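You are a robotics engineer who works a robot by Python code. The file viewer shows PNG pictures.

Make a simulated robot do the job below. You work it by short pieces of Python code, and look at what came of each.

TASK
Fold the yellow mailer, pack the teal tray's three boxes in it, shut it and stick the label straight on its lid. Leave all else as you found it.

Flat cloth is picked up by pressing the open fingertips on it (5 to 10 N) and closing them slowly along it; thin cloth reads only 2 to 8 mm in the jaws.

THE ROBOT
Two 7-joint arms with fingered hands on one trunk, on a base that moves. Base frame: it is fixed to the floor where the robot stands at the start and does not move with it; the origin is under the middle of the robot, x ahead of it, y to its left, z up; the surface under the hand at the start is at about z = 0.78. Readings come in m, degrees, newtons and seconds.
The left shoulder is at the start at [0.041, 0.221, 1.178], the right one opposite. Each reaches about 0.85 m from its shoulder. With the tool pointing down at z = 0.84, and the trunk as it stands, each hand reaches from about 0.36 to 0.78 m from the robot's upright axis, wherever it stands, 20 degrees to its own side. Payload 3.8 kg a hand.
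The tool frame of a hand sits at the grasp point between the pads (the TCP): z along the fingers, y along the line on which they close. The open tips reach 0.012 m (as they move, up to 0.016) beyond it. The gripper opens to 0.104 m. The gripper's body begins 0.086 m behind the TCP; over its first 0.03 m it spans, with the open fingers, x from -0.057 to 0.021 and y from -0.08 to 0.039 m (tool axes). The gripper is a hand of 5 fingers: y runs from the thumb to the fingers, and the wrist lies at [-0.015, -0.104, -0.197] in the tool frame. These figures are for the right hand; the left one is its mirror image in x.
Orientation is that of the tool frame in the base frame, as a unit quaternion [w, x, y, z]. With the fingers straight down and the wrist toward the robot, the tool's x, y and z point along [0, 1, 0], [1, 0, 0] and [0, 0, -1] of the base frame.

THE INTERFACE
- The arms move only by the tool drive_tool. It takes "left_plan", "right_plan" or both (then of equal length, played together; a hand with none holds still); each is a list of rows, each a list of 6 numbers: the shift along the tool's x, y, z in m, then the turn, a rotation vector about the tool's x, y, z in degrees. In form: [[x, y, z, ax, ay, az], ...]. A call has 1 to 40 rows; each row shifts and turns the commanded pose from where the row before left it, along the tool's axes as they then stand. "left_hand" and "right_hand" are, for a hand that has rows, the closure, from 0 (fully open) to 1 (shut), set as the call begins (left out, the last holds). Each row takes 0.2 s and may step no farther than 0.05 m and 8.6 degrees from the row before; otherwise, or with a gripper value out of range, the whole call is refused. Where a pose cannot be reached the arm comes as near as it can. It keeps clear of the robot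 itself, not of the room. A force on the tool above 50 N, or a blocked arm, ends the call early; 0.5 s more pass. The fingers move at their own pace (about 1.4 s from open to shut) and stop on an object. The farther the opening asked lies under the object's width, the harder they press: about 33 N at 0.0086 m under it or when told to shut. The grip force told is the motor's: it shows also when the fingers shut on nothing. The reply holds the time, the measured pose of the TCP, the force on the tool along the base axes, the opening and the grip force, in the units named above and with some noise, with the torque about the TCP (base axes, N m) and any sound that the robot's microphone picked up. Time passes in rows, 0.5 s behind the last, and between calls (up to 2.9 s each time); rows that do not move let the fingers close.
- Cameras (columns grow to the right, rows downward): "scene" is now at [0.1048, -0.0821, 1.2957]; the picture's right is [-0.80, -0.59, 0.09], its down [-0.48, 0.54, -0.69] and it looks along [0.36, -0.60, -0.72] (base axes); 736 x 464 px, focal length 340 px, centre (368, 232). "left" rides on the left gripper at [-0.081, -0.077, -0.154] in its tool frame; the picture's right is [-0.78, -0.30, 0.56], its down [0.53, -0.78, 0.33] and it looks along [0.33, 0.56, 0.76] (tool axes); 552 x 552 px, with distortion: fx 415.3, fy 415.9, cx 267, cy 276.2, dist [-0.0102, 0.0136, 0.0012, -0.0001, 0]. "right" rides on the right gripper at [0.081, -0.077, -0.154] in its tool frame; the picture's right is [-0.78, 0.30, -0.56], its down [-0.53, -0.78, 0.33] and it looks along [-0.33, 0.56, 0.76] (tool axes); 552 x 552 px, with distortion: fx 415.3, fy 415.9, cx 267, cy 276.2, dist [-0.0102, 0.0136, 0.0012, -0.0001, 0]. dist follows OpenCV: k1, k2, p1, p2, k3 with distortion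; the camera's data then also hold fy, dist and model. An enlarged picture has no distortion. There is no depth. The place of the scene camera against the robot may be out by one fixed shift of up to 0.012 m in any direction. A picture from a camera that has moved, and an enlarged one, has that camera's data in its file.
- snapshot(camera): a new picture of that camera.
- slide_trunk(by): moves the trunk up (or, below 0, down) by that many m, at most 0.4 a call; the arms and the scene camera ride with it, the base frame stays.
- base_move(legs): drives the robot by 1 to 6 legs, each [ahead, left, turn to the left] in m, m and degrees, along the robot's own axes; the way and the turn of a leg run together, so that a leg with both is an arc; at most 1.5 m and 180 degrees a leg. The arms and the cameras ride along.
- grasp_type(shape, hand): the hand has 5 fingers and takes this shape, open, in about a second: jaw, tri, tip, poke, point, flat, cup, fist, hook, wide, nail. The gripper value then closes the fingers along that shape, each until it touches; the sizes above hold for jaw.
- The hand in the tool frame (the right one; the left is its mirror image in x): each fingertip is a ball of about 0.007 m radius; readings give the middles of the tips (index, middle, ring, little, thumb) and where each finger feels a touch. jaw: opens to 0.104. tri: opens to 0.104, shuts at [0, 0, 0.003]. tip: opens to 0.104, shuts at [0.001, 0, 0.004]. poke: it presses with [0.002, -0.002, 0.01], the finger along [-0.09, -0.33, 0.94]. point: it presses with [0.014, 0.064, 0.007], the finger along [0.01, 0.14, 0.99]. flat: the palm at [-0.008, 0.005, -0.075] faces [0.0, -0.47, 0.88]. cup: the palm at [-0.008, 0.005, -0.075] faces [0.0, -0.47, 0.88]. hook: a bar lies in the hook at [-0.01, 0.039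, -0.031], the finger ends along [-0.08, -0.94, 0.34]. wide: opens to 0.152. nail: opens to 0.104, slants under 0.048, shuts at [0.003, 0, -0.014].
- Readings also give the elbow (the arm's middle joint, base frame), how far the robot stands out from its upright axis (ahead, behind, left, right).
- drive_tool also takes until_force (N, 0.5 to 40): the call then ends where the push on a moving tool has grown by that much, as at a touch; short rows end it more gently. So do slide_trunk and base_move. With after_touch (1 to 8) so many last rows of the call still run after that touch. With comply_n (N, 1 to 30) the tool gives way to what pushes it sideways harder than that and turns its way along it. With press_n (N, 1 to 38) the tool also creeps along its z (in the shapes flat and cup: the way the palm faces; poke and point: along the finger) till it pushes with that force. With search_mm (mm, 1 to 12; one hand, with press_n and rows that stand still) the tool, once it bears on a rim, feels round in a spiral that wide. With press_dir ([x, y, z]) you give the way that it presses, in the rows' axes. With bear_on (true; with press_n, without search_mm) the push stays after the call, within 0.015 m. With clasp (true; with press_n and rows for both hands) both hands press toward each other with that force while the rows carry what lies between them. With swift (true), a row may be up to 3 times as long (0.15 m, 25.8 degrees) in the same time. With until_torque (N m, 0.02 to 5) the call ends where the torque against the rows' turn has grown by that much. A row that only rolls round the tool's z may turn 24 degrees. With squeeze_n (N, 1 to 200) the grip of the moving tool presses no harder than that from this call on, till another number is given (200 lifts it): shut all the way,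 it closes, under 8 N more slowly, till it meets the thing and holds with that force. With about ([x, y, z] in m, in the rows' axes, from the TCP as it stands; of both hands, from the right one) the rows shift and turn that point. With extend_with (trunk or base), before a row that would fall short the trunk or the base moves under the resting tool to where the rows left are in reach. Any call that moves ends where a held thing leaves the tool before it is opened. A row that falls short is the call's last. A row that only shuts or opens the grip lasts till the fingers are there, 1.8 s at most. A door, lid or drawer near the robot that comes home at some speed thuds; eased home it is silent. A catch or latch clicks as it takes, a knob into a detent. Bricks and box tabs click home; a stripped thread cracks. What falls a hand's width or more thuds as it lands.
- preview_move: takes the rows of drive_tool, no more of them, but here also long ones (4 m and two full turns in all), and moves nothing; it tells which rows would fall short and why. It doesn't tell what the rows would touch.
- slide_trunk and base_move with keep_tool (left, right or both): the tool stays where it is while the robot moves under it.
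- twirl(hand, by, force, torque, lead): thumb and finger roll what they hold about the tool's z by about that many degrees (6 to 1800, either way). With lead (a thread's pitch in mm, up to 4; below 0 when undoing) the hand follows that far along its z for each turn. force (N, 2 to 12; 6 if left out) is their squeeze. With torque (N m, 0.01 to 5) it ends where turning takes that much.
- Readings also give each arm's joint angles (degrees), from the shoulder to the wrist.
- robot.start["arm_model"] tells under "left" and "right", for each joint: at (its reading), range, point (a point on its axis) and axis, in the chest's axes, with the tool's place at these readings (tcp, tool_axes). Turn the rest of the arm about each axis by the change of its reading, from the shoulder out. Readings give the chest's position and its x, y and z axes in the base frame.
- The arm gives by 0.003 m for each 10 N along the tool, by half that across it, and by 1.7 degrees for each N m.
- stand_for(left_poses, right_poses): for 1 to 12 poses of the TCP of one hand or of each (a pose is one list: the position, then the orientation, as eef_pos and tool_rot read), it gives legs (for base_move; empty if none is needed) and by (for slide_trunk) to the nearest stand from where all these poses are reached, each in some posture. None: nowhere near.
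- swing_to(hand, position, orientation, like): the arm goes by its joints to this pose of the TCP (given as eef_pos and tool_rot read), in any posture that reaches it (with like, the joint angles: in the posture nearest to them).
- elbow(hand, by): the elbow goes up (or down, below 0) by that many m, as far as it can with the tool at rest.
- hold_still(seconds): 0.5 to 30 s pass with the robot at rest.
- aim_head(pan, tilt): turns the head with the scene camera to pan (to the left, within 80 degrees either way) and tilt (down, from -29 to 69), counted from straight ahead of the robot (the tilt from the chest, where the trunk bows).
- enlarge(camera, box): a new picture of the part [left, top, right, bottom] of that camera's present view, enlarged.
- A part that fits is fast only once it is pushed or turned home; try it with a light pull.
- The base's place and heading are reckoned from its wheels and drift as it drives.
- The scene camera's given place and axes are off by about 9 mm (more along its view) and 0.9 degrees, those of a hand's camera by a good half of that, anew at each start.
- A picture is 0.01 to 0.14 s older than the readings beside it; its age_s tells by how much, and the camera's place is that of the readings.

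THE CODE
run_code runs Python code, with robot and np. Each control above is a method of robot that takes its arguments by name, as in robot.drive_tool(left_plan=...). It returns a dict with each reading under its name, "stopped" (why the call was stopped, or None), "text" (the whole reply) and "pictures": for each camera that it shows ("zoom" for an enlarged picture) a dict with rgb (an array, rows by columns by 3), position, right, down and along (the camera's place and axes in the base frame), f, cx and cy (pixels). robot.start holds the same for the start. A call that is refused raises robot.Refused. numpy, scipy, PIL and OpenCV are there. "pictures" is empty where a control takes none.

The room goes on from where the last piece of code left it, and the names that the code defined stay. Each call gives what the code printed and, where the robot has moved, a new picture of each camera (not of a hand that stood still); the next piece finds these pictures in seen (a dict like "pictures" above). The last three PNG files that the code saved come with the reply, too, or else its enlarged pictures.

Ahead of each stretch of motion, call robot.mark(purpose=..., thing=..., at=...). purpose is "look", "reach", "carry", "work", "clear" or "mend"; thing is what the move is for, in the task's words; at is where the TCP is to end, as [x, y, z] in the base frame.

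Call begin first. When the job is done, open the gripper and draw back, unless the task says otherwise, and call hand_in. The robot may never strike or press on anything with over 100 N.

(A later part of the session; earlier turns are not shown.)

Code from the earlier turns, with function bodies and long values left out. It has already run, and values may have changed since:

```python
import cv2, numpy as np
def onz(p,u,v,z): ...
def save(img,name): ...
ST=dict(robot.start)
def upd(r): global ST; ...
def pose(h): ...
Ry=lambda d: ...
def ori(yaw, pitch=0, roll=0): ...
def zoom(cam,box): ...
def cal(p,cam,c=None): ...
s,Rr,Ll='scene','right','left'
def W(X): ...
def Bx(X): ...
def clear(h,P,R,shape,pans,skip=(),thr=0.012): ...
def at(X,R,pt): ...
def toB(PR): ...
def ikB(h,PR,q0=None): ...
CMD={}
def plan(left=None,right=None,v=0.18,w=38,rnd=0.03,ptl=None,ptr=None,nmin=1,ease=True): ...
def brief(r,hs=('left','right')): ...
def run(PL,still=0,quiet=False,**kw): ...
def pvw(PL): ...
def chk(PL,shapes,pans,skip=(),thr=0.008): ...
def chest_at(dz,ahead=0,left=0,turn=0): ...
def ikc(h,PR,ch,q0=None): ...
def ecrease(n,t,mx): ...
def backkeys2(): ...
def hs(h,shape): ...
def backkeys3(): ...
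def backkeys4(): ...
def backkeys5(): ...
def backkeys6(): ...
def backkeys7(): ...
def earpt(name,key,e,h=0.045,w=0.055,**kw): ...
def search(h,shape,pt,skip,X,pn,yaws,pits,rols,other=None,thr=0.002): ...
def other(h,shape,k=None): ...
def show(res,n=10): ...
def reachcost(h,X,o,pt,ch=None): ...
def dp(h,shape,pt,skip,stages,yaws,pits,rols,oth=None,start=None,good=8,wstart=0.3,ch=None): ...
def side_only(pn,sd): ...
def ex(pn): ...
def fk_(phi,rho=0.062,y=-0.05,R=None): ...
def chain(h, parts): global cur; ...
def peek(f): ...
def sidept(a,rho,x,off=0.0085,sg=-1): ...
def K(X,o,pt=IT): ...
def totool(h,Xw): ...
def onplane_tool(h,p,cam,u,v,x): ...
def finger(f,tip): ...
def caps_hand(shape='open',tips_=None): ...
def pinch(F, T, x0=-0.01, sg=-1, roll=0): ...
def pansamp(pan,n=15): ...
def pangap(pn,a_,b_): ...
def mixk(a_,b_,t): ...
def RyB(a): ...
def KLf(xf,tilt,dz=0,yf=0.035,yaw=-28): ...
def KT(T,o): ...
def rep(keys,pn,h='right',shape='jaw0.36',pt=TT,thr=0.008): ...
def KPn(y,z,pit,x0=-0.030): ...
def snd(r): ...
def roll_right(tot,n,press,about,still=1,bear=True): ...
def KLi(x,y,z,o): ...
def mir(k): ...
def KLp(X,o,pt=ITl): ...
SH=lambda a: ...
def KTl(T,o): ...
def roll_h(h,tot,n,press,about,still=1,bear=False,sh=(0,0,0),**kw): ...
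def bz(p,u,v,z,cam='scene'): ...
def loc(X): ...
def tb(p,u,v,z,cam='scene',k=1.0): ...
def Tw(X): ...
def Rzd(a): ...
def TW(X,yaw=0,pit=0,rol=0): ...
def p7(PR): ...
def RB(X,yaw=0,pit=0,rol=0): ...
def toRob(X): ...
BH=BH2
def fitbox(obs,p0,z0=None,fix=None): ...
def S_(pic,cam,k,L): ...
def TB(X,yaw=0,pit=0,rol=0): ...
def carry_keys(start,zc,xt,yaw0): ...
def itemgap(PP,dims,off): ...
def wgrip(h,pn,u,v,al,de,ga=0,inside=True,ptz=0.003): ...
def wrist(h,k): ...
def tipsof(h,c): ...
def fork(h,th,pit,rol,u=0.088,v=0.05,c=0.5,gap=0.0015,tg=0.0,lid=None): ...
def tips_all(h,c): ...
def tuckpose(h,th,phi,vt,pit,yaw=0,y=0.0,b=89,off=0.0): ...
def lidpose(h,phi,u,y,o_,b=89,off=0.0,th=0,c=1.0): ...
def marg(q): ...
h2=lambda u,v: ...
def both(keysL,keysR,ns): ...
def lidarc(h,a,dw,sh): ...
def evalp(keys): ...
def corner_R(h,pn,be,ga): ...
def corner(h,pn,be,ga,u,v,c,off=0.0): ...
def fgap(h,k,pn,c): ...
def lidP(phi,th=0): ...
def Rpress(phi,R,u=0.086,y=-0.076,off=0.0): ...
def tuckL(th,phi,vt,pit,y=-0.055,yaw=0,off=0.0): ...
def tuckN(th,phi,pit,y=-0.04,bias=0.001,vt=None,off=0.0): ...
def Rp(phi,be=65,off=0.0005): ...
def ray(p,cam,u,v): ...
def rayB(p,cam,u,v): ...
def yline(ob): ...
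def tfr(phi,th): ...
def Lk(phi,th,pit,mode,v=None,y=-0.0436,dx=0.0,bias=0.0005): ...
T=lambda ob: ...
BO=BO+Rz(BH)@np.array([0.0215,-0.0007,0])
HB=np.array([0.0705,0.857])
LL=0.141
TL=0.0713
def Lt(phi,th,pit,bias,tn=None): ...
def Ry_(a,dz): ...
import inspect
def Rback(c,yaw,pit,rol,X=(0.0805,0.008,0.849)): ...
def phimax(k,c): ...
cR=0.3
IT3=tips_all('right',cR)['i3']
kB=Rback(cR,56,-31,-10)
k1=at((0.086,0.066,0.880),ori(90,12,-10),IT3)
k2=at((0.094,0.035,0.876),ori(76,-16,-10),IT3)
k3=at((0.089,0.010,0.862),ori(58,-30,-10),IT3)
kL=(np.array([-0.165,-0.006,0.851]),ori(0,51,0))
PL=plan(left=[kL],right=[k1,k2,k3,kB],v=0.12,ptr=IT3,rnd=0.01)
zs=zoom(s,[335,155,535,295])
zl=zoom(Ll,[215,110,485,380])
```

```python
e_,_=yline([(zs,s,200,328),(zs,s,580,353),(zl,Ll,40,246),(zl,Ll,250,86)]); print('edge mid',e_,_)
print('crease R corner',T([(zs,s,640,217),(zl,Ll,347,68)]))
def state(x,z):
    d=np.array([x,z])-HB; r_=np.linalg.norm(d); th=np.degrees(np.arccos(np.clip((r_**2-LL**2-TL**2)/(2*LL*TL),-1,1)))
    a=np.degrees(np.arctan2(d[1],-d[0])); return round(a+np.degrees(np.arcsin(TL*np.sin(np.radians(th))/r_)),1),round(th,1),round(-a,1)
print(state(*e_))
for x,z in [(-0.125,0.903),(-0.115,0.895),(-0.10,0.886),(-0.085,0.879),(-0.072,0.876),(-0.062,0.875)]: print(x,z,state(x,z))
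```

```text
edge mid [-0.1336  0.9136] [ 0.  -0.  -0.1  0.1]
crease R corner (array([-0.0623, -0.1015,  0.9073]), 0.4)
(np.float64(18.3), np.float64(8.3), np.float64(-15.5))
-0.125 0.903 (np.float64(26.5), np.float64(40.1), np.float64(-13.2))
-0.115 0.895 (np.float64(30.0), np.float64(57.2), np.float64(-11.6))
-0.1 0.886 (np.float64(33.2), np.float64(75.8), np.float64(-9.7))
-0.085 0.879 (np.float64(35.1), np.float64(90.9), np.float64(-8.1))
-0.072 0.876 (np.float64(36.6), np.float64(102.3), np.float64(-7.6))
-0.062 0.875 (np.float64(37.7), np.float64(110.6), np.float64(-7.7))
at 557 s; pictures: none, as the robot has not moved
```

```python
CMD.clear()
PR,RR=toB(pose('right')); kB2=(PR+[-0.0005,0,0.006],RR)
# contact point on the back of the left middle finger (tool frame), from the profile at pitch 42
CP=ori(0,42,0).T@np.array([0.0212,0.0106,0.010])
def Le(x,z,pit=42,y=0.0085): return at((x,y,z),ori(0,pit,0),CP)
a1=Le(-0.146,0.905); a2=Le(-0.1385,0.9145)
robot.mark(purpose='reach',thing='tuck flap edge of the mailer',at=W(a2[0]).tolist())
PL=plan(left=[a1,a2],right=[kB2],v=0.10,rnd=0.01)
print(chk(PL,{'right':'jaw0.30','left':'jaw0.86'},lidP(20,14)))
r=run(PL,still=2)
zs=zoom(s,[335,155,535,295]); zl=zoom(Ll,[200,220,400,420])
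save(zs['rgb'],'a.png'); save(zl['rgb'],'b.png')
```

```text
near: {'r:i3-back': (1, 0), 'r:i3-lid': (3, 3), 'r:i2-back': (4, 0), 'r:i2-lid': (4, 0), 'l:m3-tuck': (5, 4), 'l:m2-tuck': (6, 3), 'l:i3-tuck': (6, 4), 'l:r3-tuck': (8, 4)} gap: (121, 'm1', 'cam', 4)
t=558.1 stop=None
 l tcp[-0.167  -0.0056  0.8686] idx[-0.1548 -0.0122  0.8764] thb[-0.1748 -0.0054  0.8562] F[-0.3  0.6 -0.6] w=0.0149 g=0.1 q=[25, 14, -86, 122, -66, -90, 72]
 r tcp[ 0.0643 -0.0215  0.8758] idx[0.0794 0.0093 0.8494] thb[ 0.0426 -0.0552  0.8969] F[0.3 0.7 0.9] w=0.0725 g=0.1 q=[74, 18, -54, 72, 51, -98, -18]
  >left hand out of reach, approached as far as the arm can: row 3 (row 3: the arm would meet the robot's body; short by 0.016 m and 3.0 degrees)
  >left joints allow a turn about the tool's z of: [270.0, 0.0]
  >right joints allow a turn about the tool's z of: [80.0, -50.0]
at 558 s; pictures: scene, right, left, a.png, b.png
```

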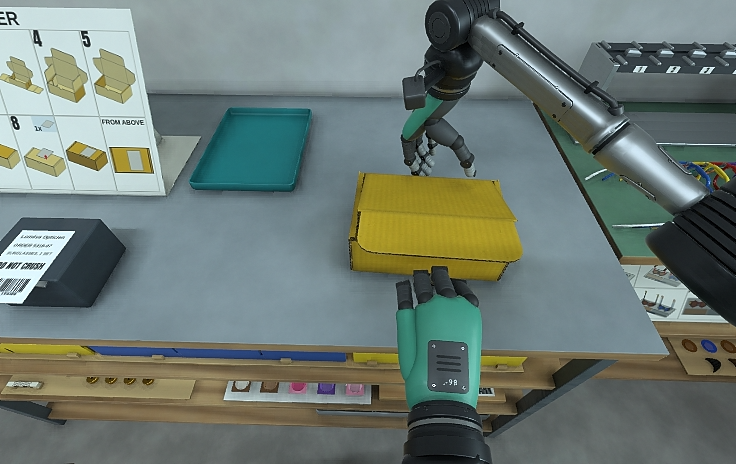

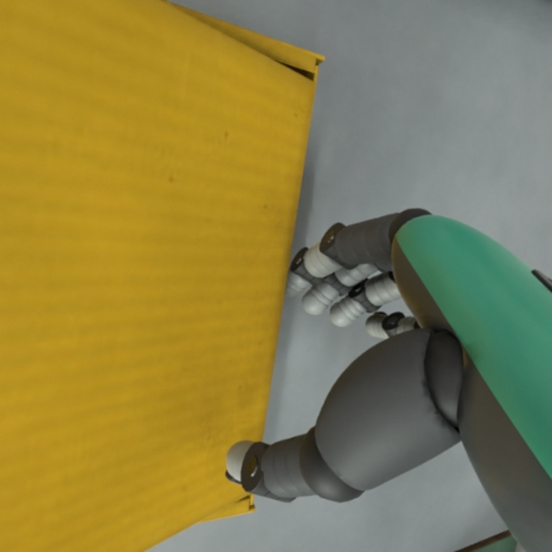

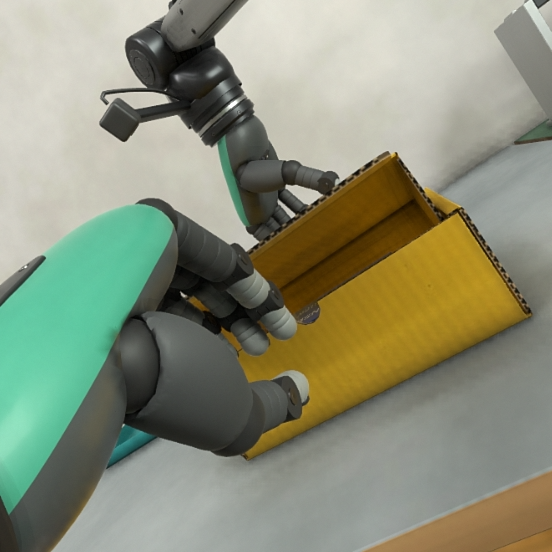

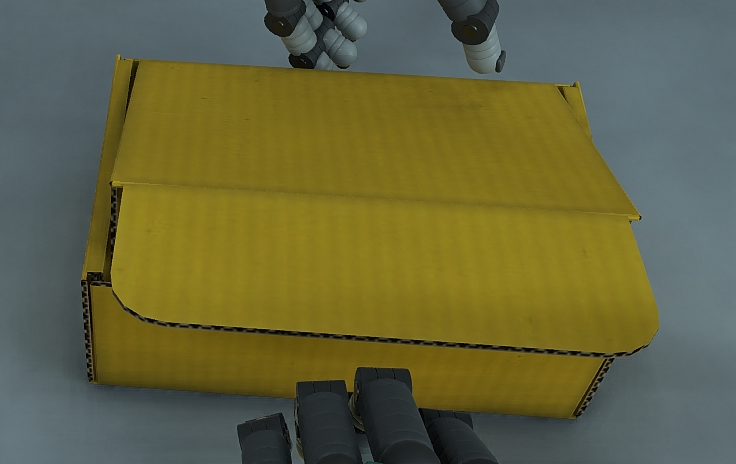

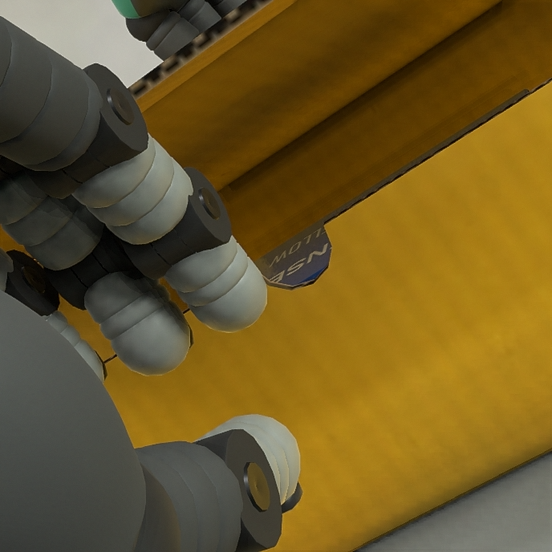

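```python
CMD.clear()
PL=plan(left=[a1,a2],v=0.10,rnd=0.01); print(pvw(PL))
for pit in (46,50,55):
    print(pit,pvw(plan(left=[Le(-0.143,0.905,pit),Le(-0.1385,0.9145,pit)],v=0.1,rnd=0.01)))
print(ST['left_elbow'],Bx(np.array(ST['left_elbow'])),Bx(np.array(ST['chest position'])))
```

```text
2 rows: left hand would fall short: row 1, 2 (row 1: the arm would meet the robot's body; short by 0.02 m and 4.0 degrees; the last pose is in reach with the trunk moved by 0.05 m; with extend_with the robot looks for a place from which the rows are in reach)
46 2 rows: left hand would fall short: row 1, 2 (row 1: the arm would meet the robot's body; short by 0.019 m and 1.0 degrees; the last pose is in reach with the trunk moved by 0.05 m; with extend_with the robot looks for a place from which the rows are in reach)
50 2 rows: left hand would fall short: row 1, 2 (row 1: the arm would meet the robot's body; short by 0.018 m and 2.0 degrees; the last pose is in reach with the trunk moved by 0.05 m; with extend_with the robot looks for a place from which the rows are in reach)
55 2 rows: every row is in reach
[0.2515, -0.1076, 0.8496] [-0.4049  0.3312  0.8496] [-0.51    0.0594  1.1358]
at 558 s; pictures: scene
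```

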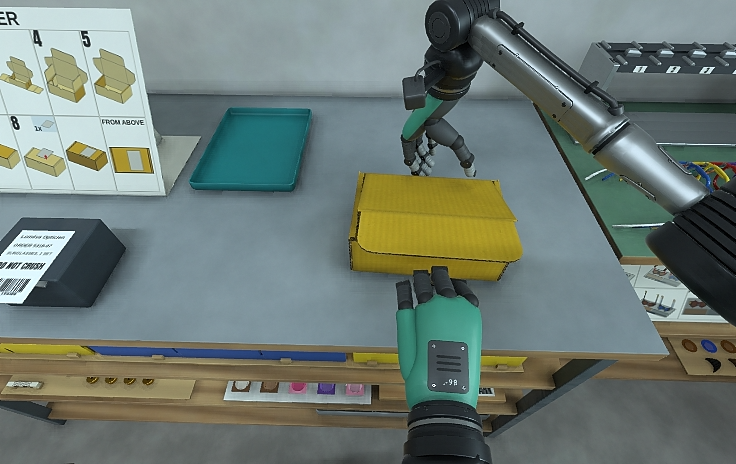

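```python
ch=chest_at(0.01)   # chest z ~1.19
print(ch[0])
for nm_,k in [('a1',a1),('a2',a2),('mid',Le(-0.11,0.885,44)),('end',Le(-0.062,0.875,46)),('press',(np.array([-0.05,0,0.87]),ori(0,30,0)))]:
    print(nm_,ikc('left',k,ch))
for pit in (-31,-20,-12,-5):
    print(pit,ikc('right',Rback(0.3,56,pit,-10),ch))
print(ST['chest position'])
print([ (k,v) for k,v in robot.start['arm_model']['right'].items() if k not in('tcp','tool_axes')] if isinstance(robot.start['arm_model']['right'],dict) else None)
```

```text
[ 0.0286 -0.3123  1.1925]
a1 (array([ 23.,  16., -83., 120., -58., -88.,  74.]), np.float64(0.0))
a2 (array([ 23.,  15., -82., 120., -57., -88.,  73.]), np.float64(0.0))
mid (array([ 25.,  16., -81., 113., -58., -83.,  79.]), np.float64(0.0))
end (array([ 28.,  14., -78., 105., -56., -77.,  83.]), np.float64(0.0))
press (array([ 31.,  10., -67., 106., -33., -77.,  68.]), np.float64(0.0))
-31 (array([ 68.,  15., -57.,  62.,  49., -89., -21.]), np.float64(0.0))
-20 (array([ 61.,  23., -53.,  75.,  50., -81., -19.]), np.float64(0.0))
-12 (array([ 56.,  28., -50.,  82.,  51., -74., -19.]), np.float64(0.0))
-5 (array([ 51.,  31., -47.,  86.,  52., -67., -20.]), np.float64(0.0))
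[0.0467, -0.315, 1.1358]
[('at', [22.51, 143.39, -60.73, 137.45, 58.22, 2.41, 54.93]), ('range', [[-66.0, 170.0], [-23.0, 147.0], [-147.0, 147.0], [2.0, 144.0], [-164.0, 164.0], [-115.0, 115.0], [-172.0, 172.0]]), ('point', [[0.0398, -0.152, 0.0003], [0.0398, -0.221, 0.0003], [0.0128, -0.2732, 0.0652], [-0.0308, -0.4158, 0.2081], [0.0472, -0.4466, 0.1385], [0.1959, -0.4543, -0.0276], [0.2336, -0.4543, -0.0677]]), ('axis', [[0.0, -1.0, 0.0001], [-0.9237, 0.0, -0.3831], [-0.3075, -0.5963, 0.7416], [0.6941, 0.3925, 0.6034], [0.6667, -0.0343, -0.7445], [0.5964, -0.5745, 0.5606], [0.6849, 0.0, -0.7287]]), ('slides', [False, False, False, False, False, False, False])]
at 558 s; pictures: none, as the robot has not moved
```

```python
robot.mark(purpose='reach',thing='tuck flap edge of the mailer',at=W(a2[0]).tolist())
r=upd(robot.slide_trunk(by=0.06,keep_tool='both')); CMD.clear(); brief(r); print(ST['chest position'])
PL=plan(left=[Le(-0.144,0.905),a2],v=0.08,rnd=0.01); print(pvw(PL))
```

```text
t=559.7 stop=None
 l tcp[-0.167  -0.0059  0.869 ] idx[-0.1548 -0.0125  0.8768] thb[-0.1748 -0.0057  0.8566] F[ 0.2 -0.4 -0.2] w=0.0149 g=0.2 q=[23, 16, -87, 112, -65, -86, 83]
 r tcp[ 0.0656 -0.0213  0.8757] idx[0.0806 0.0095 0.8493] thb[ 0.044  -0.055   0.8968] F[-0.1 -0.   0.1] w=0.0725 g=0.1 q=[69, 16, -59, 62, 50, -89, -21]
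[0.0289, -0.3101, 1.1958]
5 rows: every row is in reach
at 560 s; pictures: scene
```

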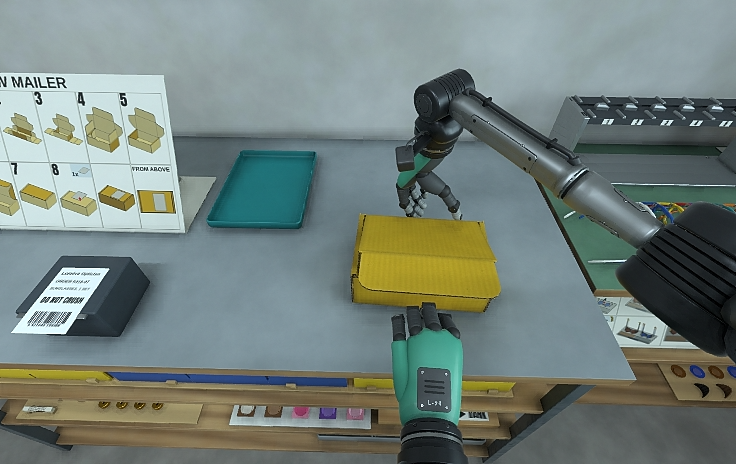

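```python
r=run(PL,still=2)
zs=zoom(s,[330,195,530,335]); zl=zoom(Ll,[200,180,420,400])
save(zs['rgb'],'a.png'); save(zl['rgb'],'b.png')
```

```text
t=561.2 stop=None
 l tcp[-0.1593 -0.0019  0.9053] idx[-0.1464 -0.0084  0.912 ] thb[-0.1681 -0.0017  0.8936] F[ 0.2 -0.4 -0.1] w=0.0149 g=0.0 q=[24, 15, -82, 119, -57, -88, 74]
  >left_mean force: [0.11, 0.19, 0.56]
  >right_mean force: [-0.02, -0.3, -0.13]
  >left joints allow a turn about the tool's z of: [310.0, -60.0]
at 561 s; pictures: scene, left, a.png, b.png
```

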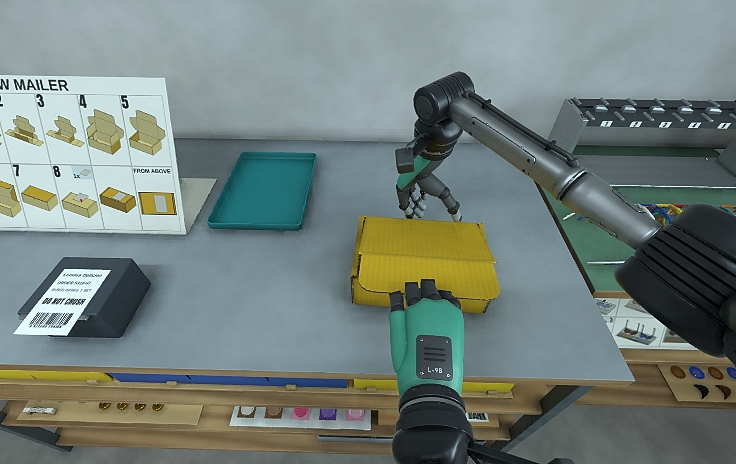

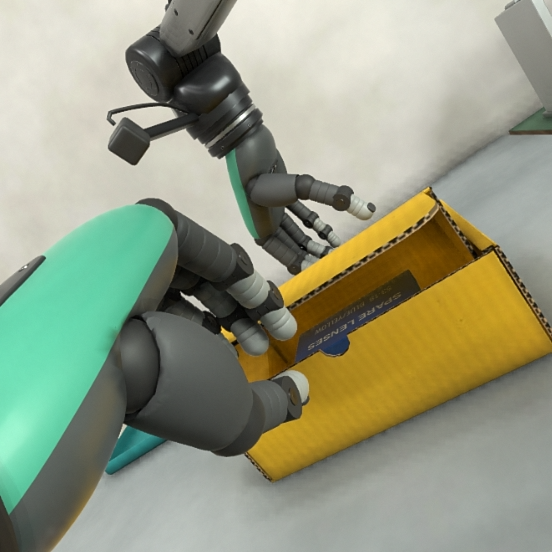

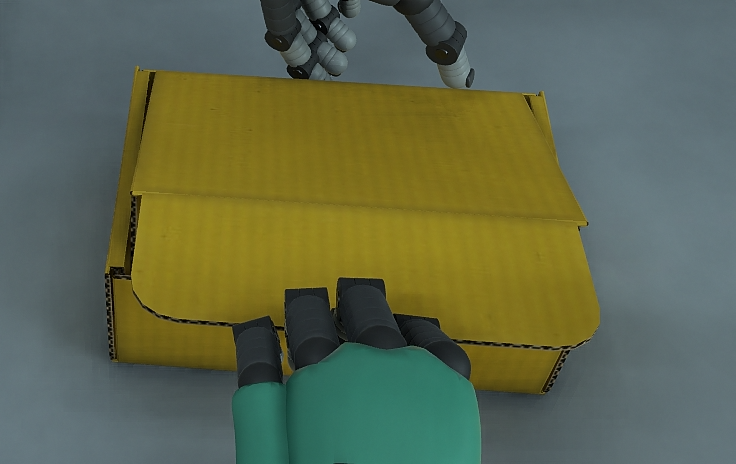

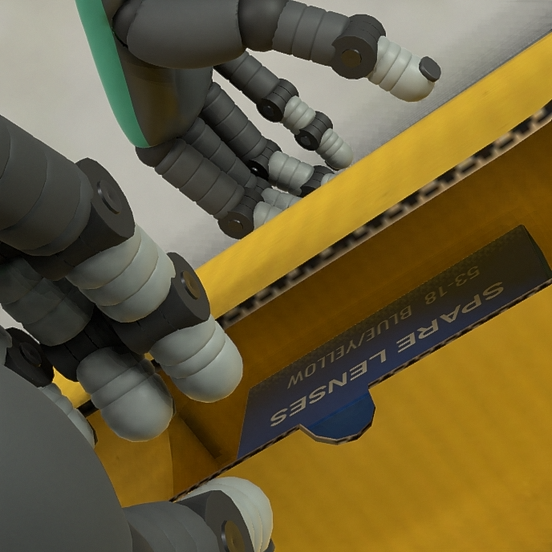

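```python
for u,v in [(340,417),(365,408),(520,227)]: print('blue',Bx(onz(cal(zl,Ll),u,v,0.837)) if False else (lambda o,d:(o+d*(0.837-o[2])/d[2]).round(4))(*rayB(zl,Ll,u,v)))
CMD.clear()
ks=[Le(-0.1336,0.9115),Le(-0.127,0.908),Le(-0.118,0.899),Le(-0.104,0.887,43)]
robot.mark(purpose='work',thing='tuck flap of the mailer (fold it in)',at=W(ks[-1][0]).tolist())
PL=plan(left=ks,v=0.022,rnd=0.004,ease=False); print(pvw(PL))
r=run(PL,still=2,until_force=30); brief(r)
```

```text
blue [-0.0371  0.015   0.837 ]
blue [-0.0402  0.0059  0.837 ]
blue [ 0.0209 -0.0574  0.837 ]
11 rows: every row is in reach
t=564.3 stop=None
 l tcp[-0.1246 -0.0007  0.8752] idx[-0.1118 -0.0073  0.882 ] thb[-0.1333 -0.0004  0.8634] F[-3.1 -0.5  0.5] w=0.0148 g=0.0 q=[25, 15, -80, 111, -56, -82, 78]
  >left_mean force: [-3.92, 1.59, 0.26]
  >left_touch: [-, [0.0111, 0.0265, 0.0059], -, -, -]
  >right_mean force: [4.38, -1.75, -1.67]
  >right_touch: [[0.0117, 0.0393, 0.0044], -, -, -, -]
  >left joints allow a turn about the tool's z of: [300.0, -60.0]
t=564.3 stop=None
 l tcp[-0.1246 -0.0007  0.8752] idx[-0.1118 -0.0073  0.882 ] thb[-0.1333 -0.0004  0.8634] F[-3.1 -0.5  0.5] w=0.0148 g=0.0 q=[25, 15, -80, 111, -56, -82, 78]
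 r tcp[ 0.0664 -0.0229  0.8769] idx[0.0797 0.0071 0.8517] thb[ 0.0445 -0.0564  0.898 ] F[ 2.8  0.1 -1.2] w=0.0713 g=0.1 q=[69, 15, -59, 62, 50, -88, -21]
  >left_mean force: [-3.92, 1.59, 0.26]
  >left_touch: [-, [0.0111, 0.0265, 0.0059], -, -, -]
  >right_mean force: [4.38, -1.75, -1.67]
  >right_touch: [[0.0117, 0.0393, 0.0044], -, -, -, -]
  >left joints allow a turn about the tool's z of: [300.0, -60.0]
at 564 s; pictures: scene, left
```

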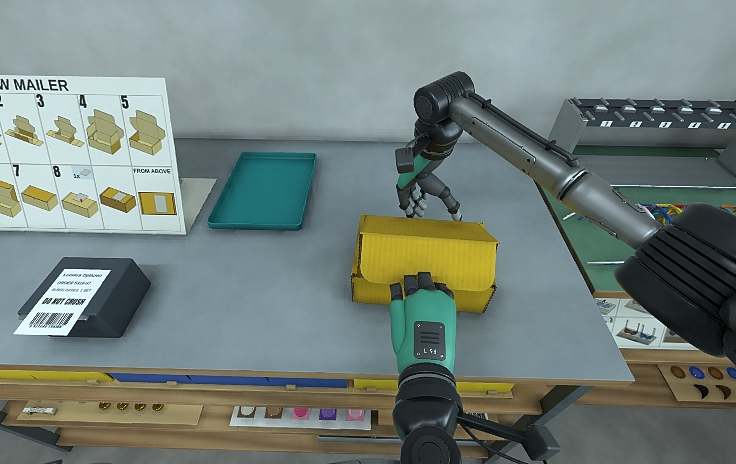

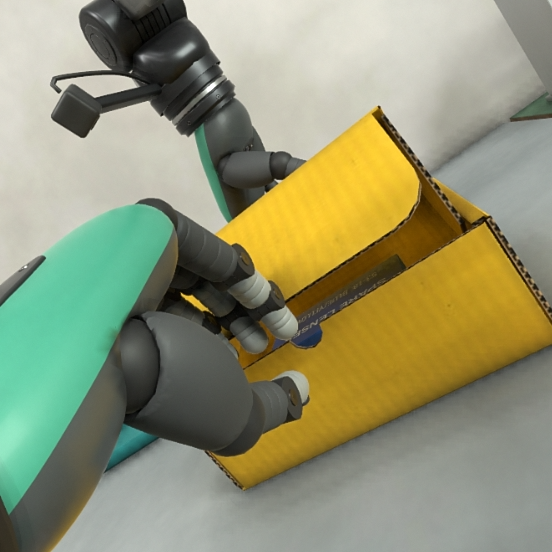

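```python
CMD.clear()
ks=[(np.array([-0.108,-0.001,0.868]),ori(0,43,0)),(np.array([-0.0865,-0.001,0.8645]),ori(0,44,0))]
PL=plan(left=ks,v=0.025,rnd=0.004,ease=False); print(chk(PL,{'right':'jaw0.30','left':'jaw0.86'},{n:p for n,p in lidP(35,100).items() if n in('front','outL','outR')}))
robot.mark(purpose='work',thing='tuck flap of the mailer (fold it in)',at=W(ks[-1][0]).tolist())
r=run(PL,still=2,until_force=12,quiet=True); brief(r)
zs=zoom(s,[330,195,530,335]); zl=zoom(Ll,[220,100,552,432])
save(zs['rgb'],'a.png'); save(zl['rgb'],'b.png')
```

```text
near: {'l:m3-front': (5, 7), 'l:i3-front': (5, 7)} gap: (104, 'palm', 'cam', 7)
t=566.6 stop=None
 l tcp[-0.0877 -0.0012  0.8631] idx[-0.0752 -0.0078  0.8703] thb[-0.0961 -0.001   0.8511] F[-2.4 -0.3 -0.1] w=0.0145 g=0.0 q=[28, 14, -79, 105, -54, -77, 83]
 r tcp[ 0.0661 -0.0227  0.8774] idx[0.0809 0.0087 0.8512] thb[ 0.0442 -0.0563  0.8985] F[ 2.9  0.2 -0.3] w=0.0724 g=0.1 q=[69, 16, -59, 62, 50, -88, -21]
  >left_mean force: [-2.73, 0.79, 0.14]
  >left_touch: [-, [0.0125, 0.0254, 0.0056], -, -, -]
  >right_mean force: [2.78, -1.37, -0.18]
  >right_touch: [[0.0111, 0.0415, 0.0054], -, -, -, -]
  >left joints allow a turn about the tool's z of: [300.0, -60.0]
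at 567 s; pictures: scene, left, a.png, b.png
```

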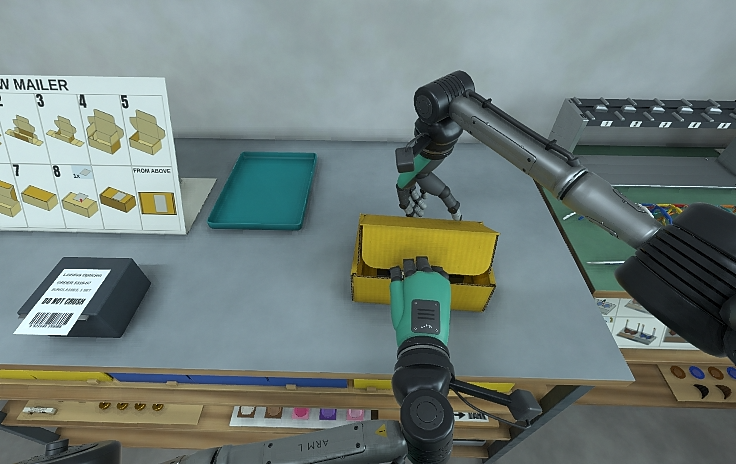

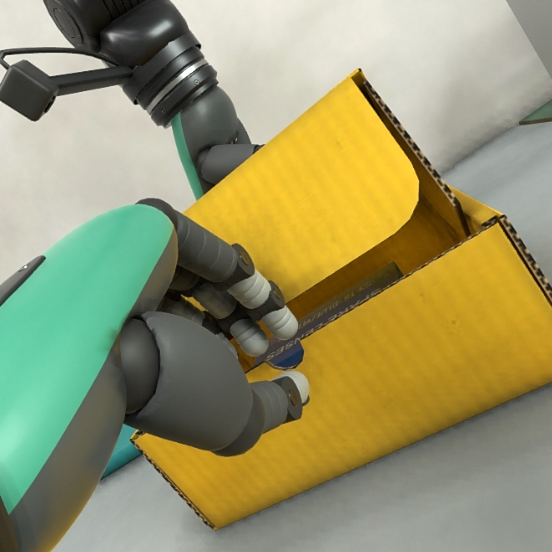

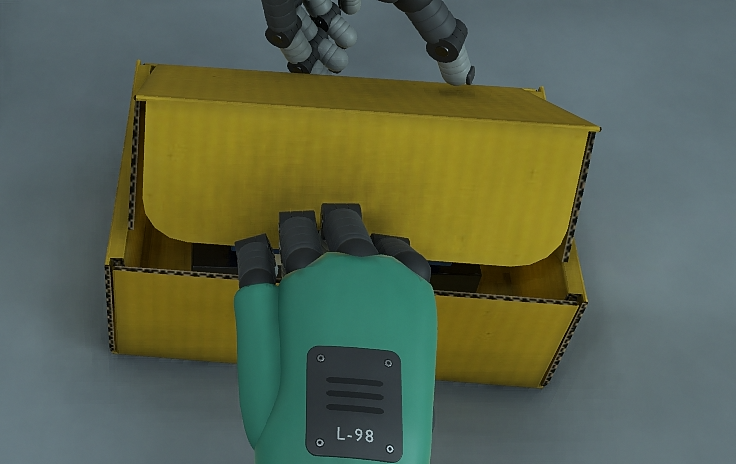

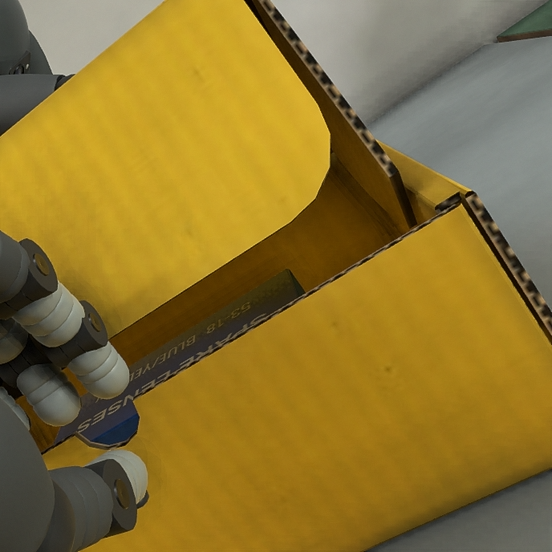

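```python
print('edge',yline([(zs,s,200,244),(zs,s,500,264),(zl,Ll,150,312),(zl,Ll,280,229)]))
print('wall top',yline([(zs,s,180,272),(zs,s,520,299),(zl,Ll,200,357),(zl,Ll,400,238)]))
print('crease R',T([(zs,s,600,128),(zs,s,600,128),({**seen['left']},Ll,359,69)]))
print('black front',[(lambda o,d:(o+d*(z-o[2])/d[2]).round(4))(*rayB(zs,s,200,255)) for z in (0.783,0.80,0.82)])
P,R=toB(pose('right')); tp=P+np.array(ST['right_fingertips'])@R.T; ITa=np.array(ST['right_fingertips'][0]); TTa=np.array(ST['right_fingertips'][4])
def phi_of(X,rad=0.0098):
    d=np.array([X[0],X[2]])-HB; return np.degrees(np.arctan2(d[1],-d[0])-np.arcsin(rad/np.linalg.norm(d))), np.linalg.norm(d)
for yaw,pit in [(56,-31),(54,-27),(52,-24),(50,-22),(48,-21),(46,-20),(44,-19)]:
    k=at(tp[0],ori(yaw,pit,-10),ITa); X=k[0]+k[1]@TTa
    print(yaw,pit,X.round(4),np.round(phi_of(X),3),ikB('right',k)[1],clear('right',k[0],k[1],'jaw0.30',{n:p for n,p in lidP(20,100).items() if n!='lid'},thr=0.004))
```

```text
edge (array([-0.0656,  0.8771]), array([-0.1,  0.1, -0.1,  0.1]))
wall top (array([-0.0708,  0.8593]), array([-1. ,  1. , -0.2,  0.2]))
crease R (array([-0.0397, -0.1004,  0.9449]), 0.9)
black front [array([-0.001 ,  0.0726,  0.783 ]), array([-0.0138,  0.0723,  0.8   ]), array([-0.0289,  0.0719,  0.82  ])]
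56 -31 [ 0.0445 -0.0566  0.8983] [46.254  0.049] 0.0 {'i3-back': 2}
54 -27 [ 0.0404 -0.0578  0.893 ] [38.082  0.047] 0.0 {'i3-back': 2}
52 -24 [ 0.0369 -0.0579  0.8889] [31.264  0.046] 0.0 {'i3-back': 2}
50 -22 [ 0.0337 -0.0573  0.8861] [26.289  0.047] 0.0 {'i3-back': 2}
48 -21 [ 0.0311 -0.0561  0.8847] [23.32   0.048] 0.0 {'i3-back': 2}
46 -20 [ 0.0284 -0.0547  0.8832] [20.559  0.05 ] 0.0 {'i3-back': 2}
44 -19 [ 0.0259 -0.0532  0.8818] [17.996  0.051] 0.0 {'i3-back': 2}
at 567 s; pictures: none, as the robot has not moved
```

```python
CMD.clear()
kl=(np.array([-0.0828,-0.001,0.8645]),ori(0,43,0))
Xi=tp[0]+[-0.0003,0,-0.001]
kr=[at(Xi,ori(y_,p_,-10),ITa) for y_,p_ in [(54,-27),(52,-24),(49.5,-21.7),(47,-20.3)]]
PL=both([kl,kl,kl,kl],kr,[2,2,3,2])
robot.mark(purpose='work',thing='lid of the mailer (lower it so the flap goes in)',at=W(kr[-1][0]).tolist())
r=run(PL,still=2,until_force=14)
zs=zoom(s,[330,195,530,335]); zl=zoom(Ll,[220,100,552,432])
save(zs['rgb'],'a.png'); save(zl['rgb'],'b.png')
```

```text
t=569.0 stop=stopped in row 9 (right hand): the force on the tool changed by as much as was asked; the commanded pose now lies on the row's line, as far along as the tool got
 l tcp[-0.084  -0.0016  0.8652] idx[-0.0707 -0.0077  0.8733] thb[-0.0926 -0.0014  0.8533] F[-3.2  0.1 -0.5] w=0.0149 g=0.1 q=[28, 14, -78, 105, -53, -77, 82]
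 r tcp[ 0.0619 -0.0228  0.8779] idx[0.0838 0.0097 0.857 ] thb[ 0.0312 -0.048   0.8892] F[2.1 0.2 2.8] w=0.0696 g=0.1 q=[63, 22, -55, 74, 48, -84, -12]
  >left_touch: [-, [0.0095, 0.0359, 0.0012], -, -, -]
  >right_touch: [[0.0103, 0.042, 0.0041], -, -, -, [0.014, -0.0455, 0.0112]]
  >left joints allow a turn about the tool's z of: [300.0, -50.0]
  >right joints allow a turn about the tool's z of: [120.0, -50.0]
  >stopped in row 9 (right hand): the force on the tool changed by as much as was asked; the commanded pose now lies on the row's line, as far along as the tool got
at 569 s; pictures: scene, right, a.png, b.png
```

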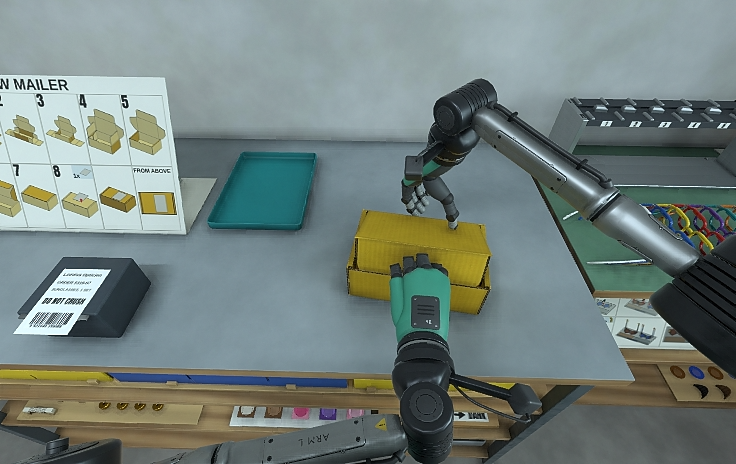

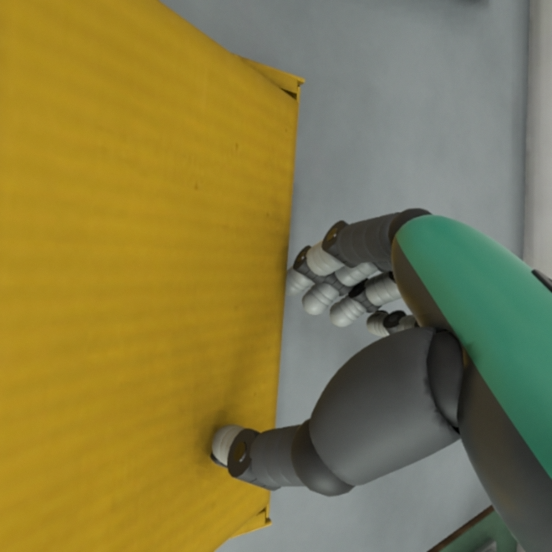

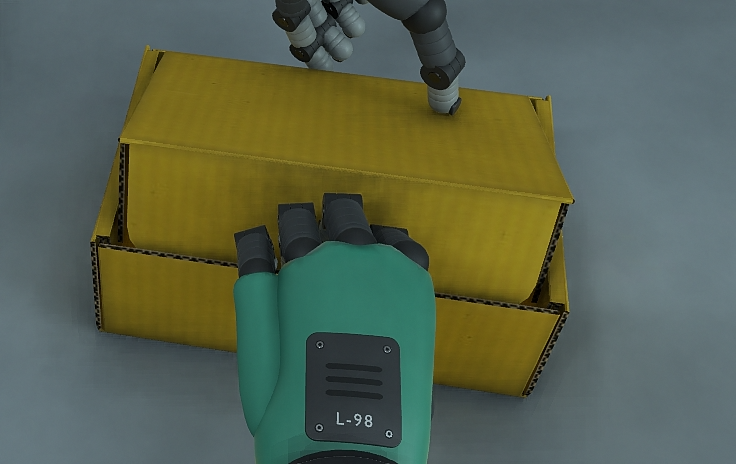

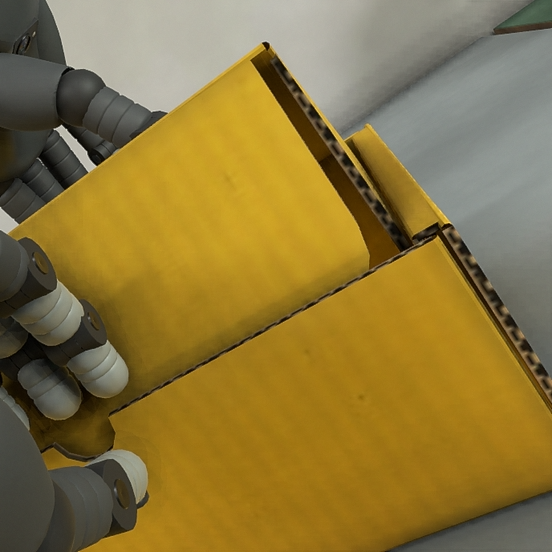

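```python
def onzB(p,c,u,v,z):
    o,d=rayB(p,c,u,v); return (o+d*(z-o[2])/d[2]).round(4)
print('crease R',T([(zs,s,573,201),(zl,Ll,266,44)]))
print('front top R',T([(zs,s,568,312),(zl,Ll,449,224)]))
print('back top R',T([(zs,s,550,97),(zl,Ll,367,125)]))
for nm_,u,v,z in [('FL top',91,242,0.859),('FR top',568,312,0.859),('BL top',147,47,0.859),('BR top',550,97,0.859),('FL bot',99,332,0.78),('FR bot',526,396,0.78)]: print(nm_,onzB(zs,s,u,v,z))
print('crease L',onzB(zs,s,119,140,0.917))
zr=zoom(Rr,[150,20,370,240]); save(zr['rgb'],'a.png')
zl2=zoom(Ll,[235,290,345,400]); save(zl2['rgb'],'b.png')
```

```text
crease R (array([-0.0607, -0.0924,  0.919 ]), 0.0)
front top R (array([-0.0784, -0.1027,  0.86  ]), 0.1)
back top R (array([ 0.0666, -0.1165,  0.8592]), 0.4)
FL top [-0.055   0.1256  0.859 ]
FR top [-0.0777 -0.103   0.859 ]
BL top [0.0893 0.1108 0.859 ]
BR top [ 0.0669 -0.117   0.859 ]
FL bot [-0.0557  0.1246  0.78  ]
FR bot [-0.0764 -0.1021  0.78  ]
crease L [-0.0388  0.112   0.917 ]
at 569 s; pictures: a.png, b.png
```

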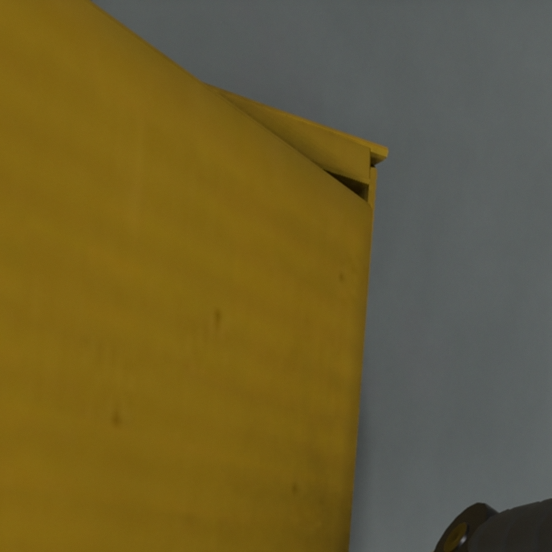

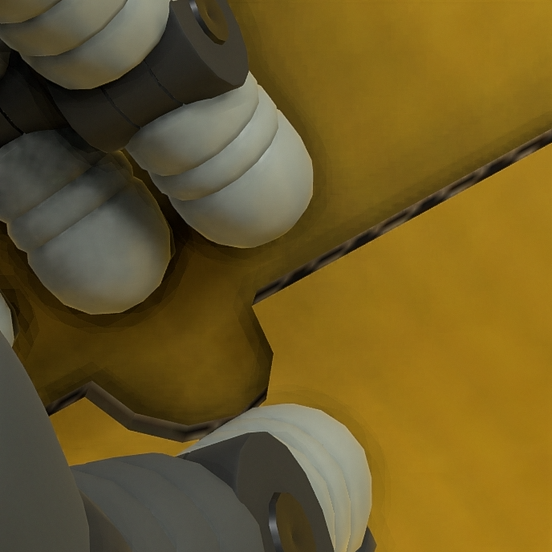

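```python
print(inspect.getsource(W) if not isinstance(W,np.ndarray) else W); print(BO,BH)
BO_old,BH_old=np.array(BO).copy(),BH
newO=W(np.array([0.0059,0.0041,0.0])); BO=np.array(BO,float); BO[:2]=newO[:2]; BH=BH-5.6
print(BO,BH, W(np.zeros(3))); CMD.clear(); brief(ST)
def onlid(k,phi):
    Rr_=Ry(phi); H=np.array([HB[0],0,HB[1]]); return H+Rr_@(k[0]-H),Rr_@k[1]
kF=at((-0.052,-0.022,0.8675),ori(52,0,-3),TTa)
for ph in (28,20,10,0):
    k=onlid(kF,ph); print(ph,(k[0]+k[1]@TTa).round(3),(k[0]+k[1]@ITa).round(3),ikB('right',k),clear('right',k[0],k[1],'jaw0.30',lidP(min(ph,25.3),100),thr=0.006))
```

```text
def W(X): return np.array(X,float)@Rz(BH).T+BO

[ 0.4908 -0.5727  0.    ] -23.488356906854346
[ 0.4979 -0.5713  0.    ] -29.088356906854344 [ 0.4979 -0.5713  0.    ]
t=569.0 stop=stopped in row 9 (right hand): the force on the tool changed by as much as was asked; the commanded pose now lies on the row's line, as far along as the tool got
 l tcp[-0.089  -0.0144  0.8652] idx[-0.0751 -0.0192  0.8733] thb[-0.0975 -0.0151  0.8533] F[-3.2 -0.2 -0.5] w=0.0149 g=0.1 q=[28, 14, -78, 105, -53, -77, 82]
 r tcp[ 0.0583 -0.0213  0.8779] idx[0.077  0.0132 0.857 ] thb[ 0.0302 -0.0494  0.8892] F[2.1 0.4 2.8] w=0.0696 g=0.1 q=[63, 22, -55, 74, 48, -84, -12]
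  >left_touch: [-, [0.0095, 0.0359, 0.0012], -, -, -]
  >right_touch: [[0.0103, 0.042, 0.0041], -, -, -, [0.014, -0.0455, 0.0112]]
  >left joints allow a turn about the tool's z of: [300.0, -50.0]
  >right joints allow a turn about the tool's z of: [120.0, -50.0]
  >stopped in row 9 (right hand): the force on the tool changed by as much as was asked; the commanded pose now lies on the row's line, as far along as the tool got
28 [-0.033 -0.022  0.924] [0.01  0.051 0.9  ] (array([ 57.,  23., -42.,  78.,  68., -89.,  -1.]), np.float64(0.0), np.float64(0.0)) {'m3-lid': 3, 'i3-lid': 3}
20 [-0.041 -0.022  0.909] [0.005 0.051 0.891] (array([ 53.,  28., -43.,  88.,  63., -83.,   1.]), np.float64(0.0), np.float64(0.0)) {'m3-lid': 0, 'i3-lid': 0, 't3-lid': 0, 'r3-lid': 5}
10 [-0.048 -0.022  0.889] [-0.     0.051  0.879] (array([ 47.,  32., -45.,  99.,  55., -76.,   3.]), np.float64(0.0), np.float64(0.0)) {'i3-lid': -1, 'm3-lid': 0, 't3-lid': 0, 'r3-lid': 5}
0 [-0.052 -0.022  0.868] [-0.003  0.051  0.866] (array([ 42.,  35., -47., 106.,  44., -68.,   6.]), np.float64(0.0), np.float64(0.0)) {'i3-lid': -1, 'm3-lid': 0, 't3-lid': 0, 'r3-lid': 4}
at 569 s; pictures: none, as the robot has not moved
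```

```python
Pl,Rl=toB(pose('left')); Pr,Rr0=toB(pose('right'))
kl=(Pl+[-0.04,0.0,0.004],Rl)
kF=at((-0.052,-0.022,0.8675),ori(52,1,-3),TTa)
r1=(Pr+[0.001,0.002,0.016],Rr0); r2=onlid(kF,30)
robot.mark(purpose='clear',thing='tuck flap of the mailer',at=W(kl[0]).tolist())
PL=plan(left=[kl],v=0.08); r=run(PL)
PL=plan(right=[r1,(r2[0]+[0.02,-0.01,0.0],r2[1]),r2],v=0.14,rnd=0.012)
print(pvw(PL)); print(chk(PL,{'right':'jaw0.30','left':'jaw0.86'},lidP(26,100)))
zs=zoom(s,[330,195,530,335]); save(zs['rgb'],'a.png')
```

```text
t=570.4 stop=None
 l tcp[-0.1274 -0.0138  0.8668] idx[-0.1147 -0.0189  0.8736] thb[-0.136  -0.0144  0.8549] F[-0.5  0.7 -0.3] w=0.0149 g=0.0 q=[25, 16, -80, 110, -57, -81, 81]
  >left joints allow a turn about the tool's z of: [300.0, -60.0]
8 rows: every row is in reach
near: {'r:i3-lid': (0, 0), 'r:i3-back': (1, 0), 'r:m3-lid': (6, 7)} gap: (74, 'm1', 't3', 7)
at 570 s; pictures: scene, right, left, a.png
```

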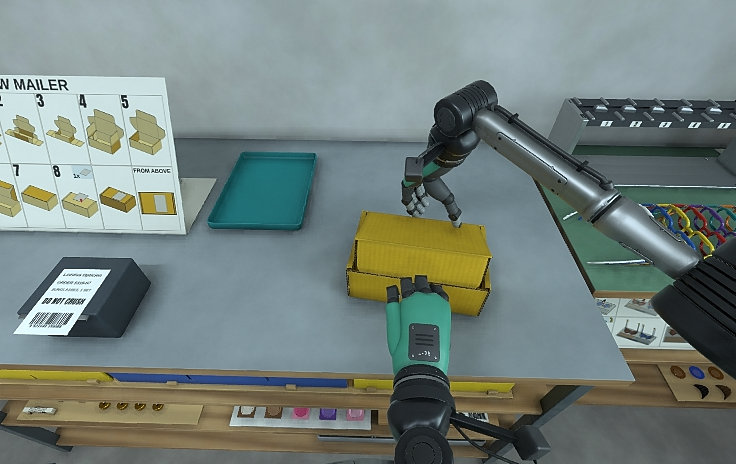

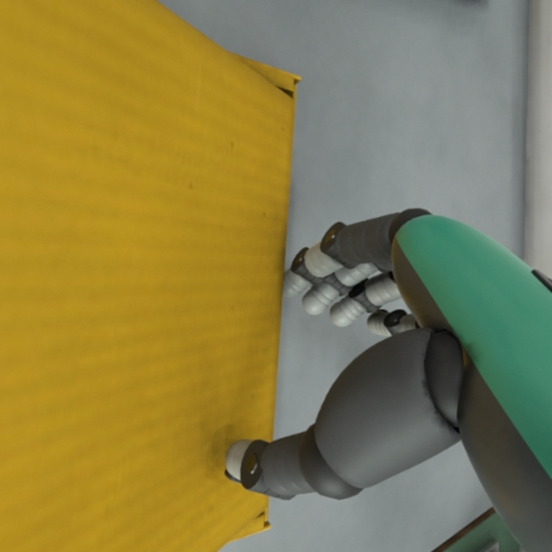

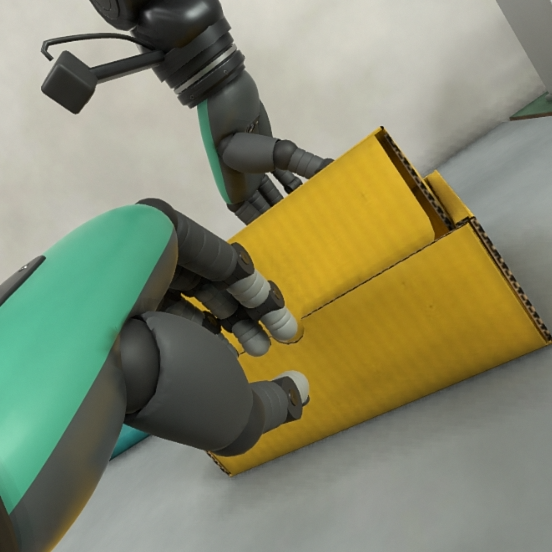

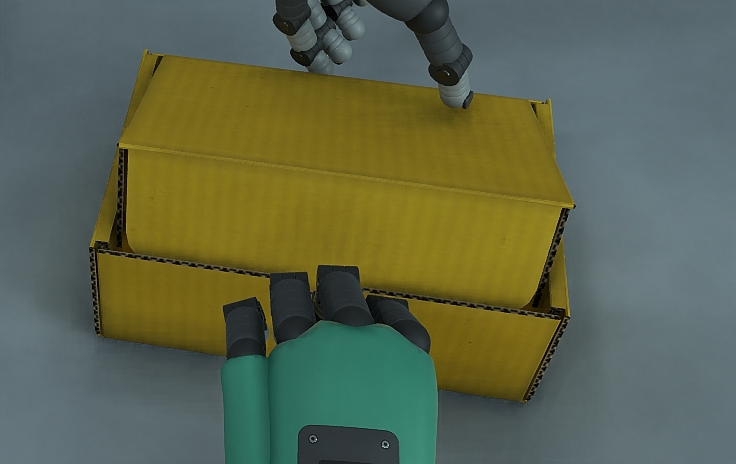

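```python
BO[:2]=W(np.array([-0.002,0,0]))[:2]; CMD.clear()
Pr,Rr0=toB(pose('right')); r1=(Pr+[0.002,0.002,0.018],Rr0); r2=onlid(kF,30)
robot.mark(purpose='reach',thing='lid of the mailer',at=W(r2[0]).tolist())
PL=plan(right=[r1,(r2[0]+[0.02,-0.01,0.0],r2[1]),r2],v=0.14,rnd=0.012); print(chk(PL,{'right':'jaw0.30','left':'jaw0.86'},lidP(26,100)))
r=run(PL)
kEnd=(kF[0]+[0,0,-0.004],kF[1])
robot.mark(purpose='work',thing='lid of the mailer (press it shut)',at=W(kEnd[0]).tolist())
PL=plan(right=[onlid(kF,p) for p in (24,18,12,6,1)]+[kEnd],v=0.04,rnd=0.002,ease=False)
r=run(PL,still=2,until_force=18)
zs=zoom(s,[330,195,530,335]); save(zs['rgb'],'a.png'); zl=zoom(Ll,[200,120,552,472]); save(zl['rgb'],'b.png')
```

```text
near: {'r:i3-lid': (2, 0), 'r:i3-back': (3, 0), 'r:m3-lid': (6, 7)} gap: (72, 'm1', 't3', 7)
t=572.6 stop=None
 r tcp[-0.0037  0.0156  0.9156] idx[0.0133 0.0536 0.9019] thb[-0.029  -0.0187  0.926 ] F[-0.3 -0.3  0.1] w=0.0729 g=0.1 q=[57, 22, -40, 76, 68, -90, -2]
  >right joints allow a turn about the tool's z of: [130.0, -60.0]
t=575.3 stop=None
 r tcp[-0.0256  0.0153  0.8687] idx[-0.004   0.0532  0.8656] thb[-0.053  -0.0199  0.8644] F[-1.  -0.6  5.6] w=0.0733 g=0.0 q=[39, 34, -44, 107, 43, -67, 4]
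  >left_mean force: [-0.17, -0.23, -0.02]
  >right_mean force: [-0.13, -0.48, 4.94]
  >right_touch: [[0.0101, 0.0467, 0.0114], [-0.0079, 0.0434, 0.0116], -, -, [0.0034, -0.0499, 0.0106]]
  >right joints allow a turn about the tool's z of: [100.0, -170.0]
at 575 s; pictures: scene, right, a.png, b.png
```

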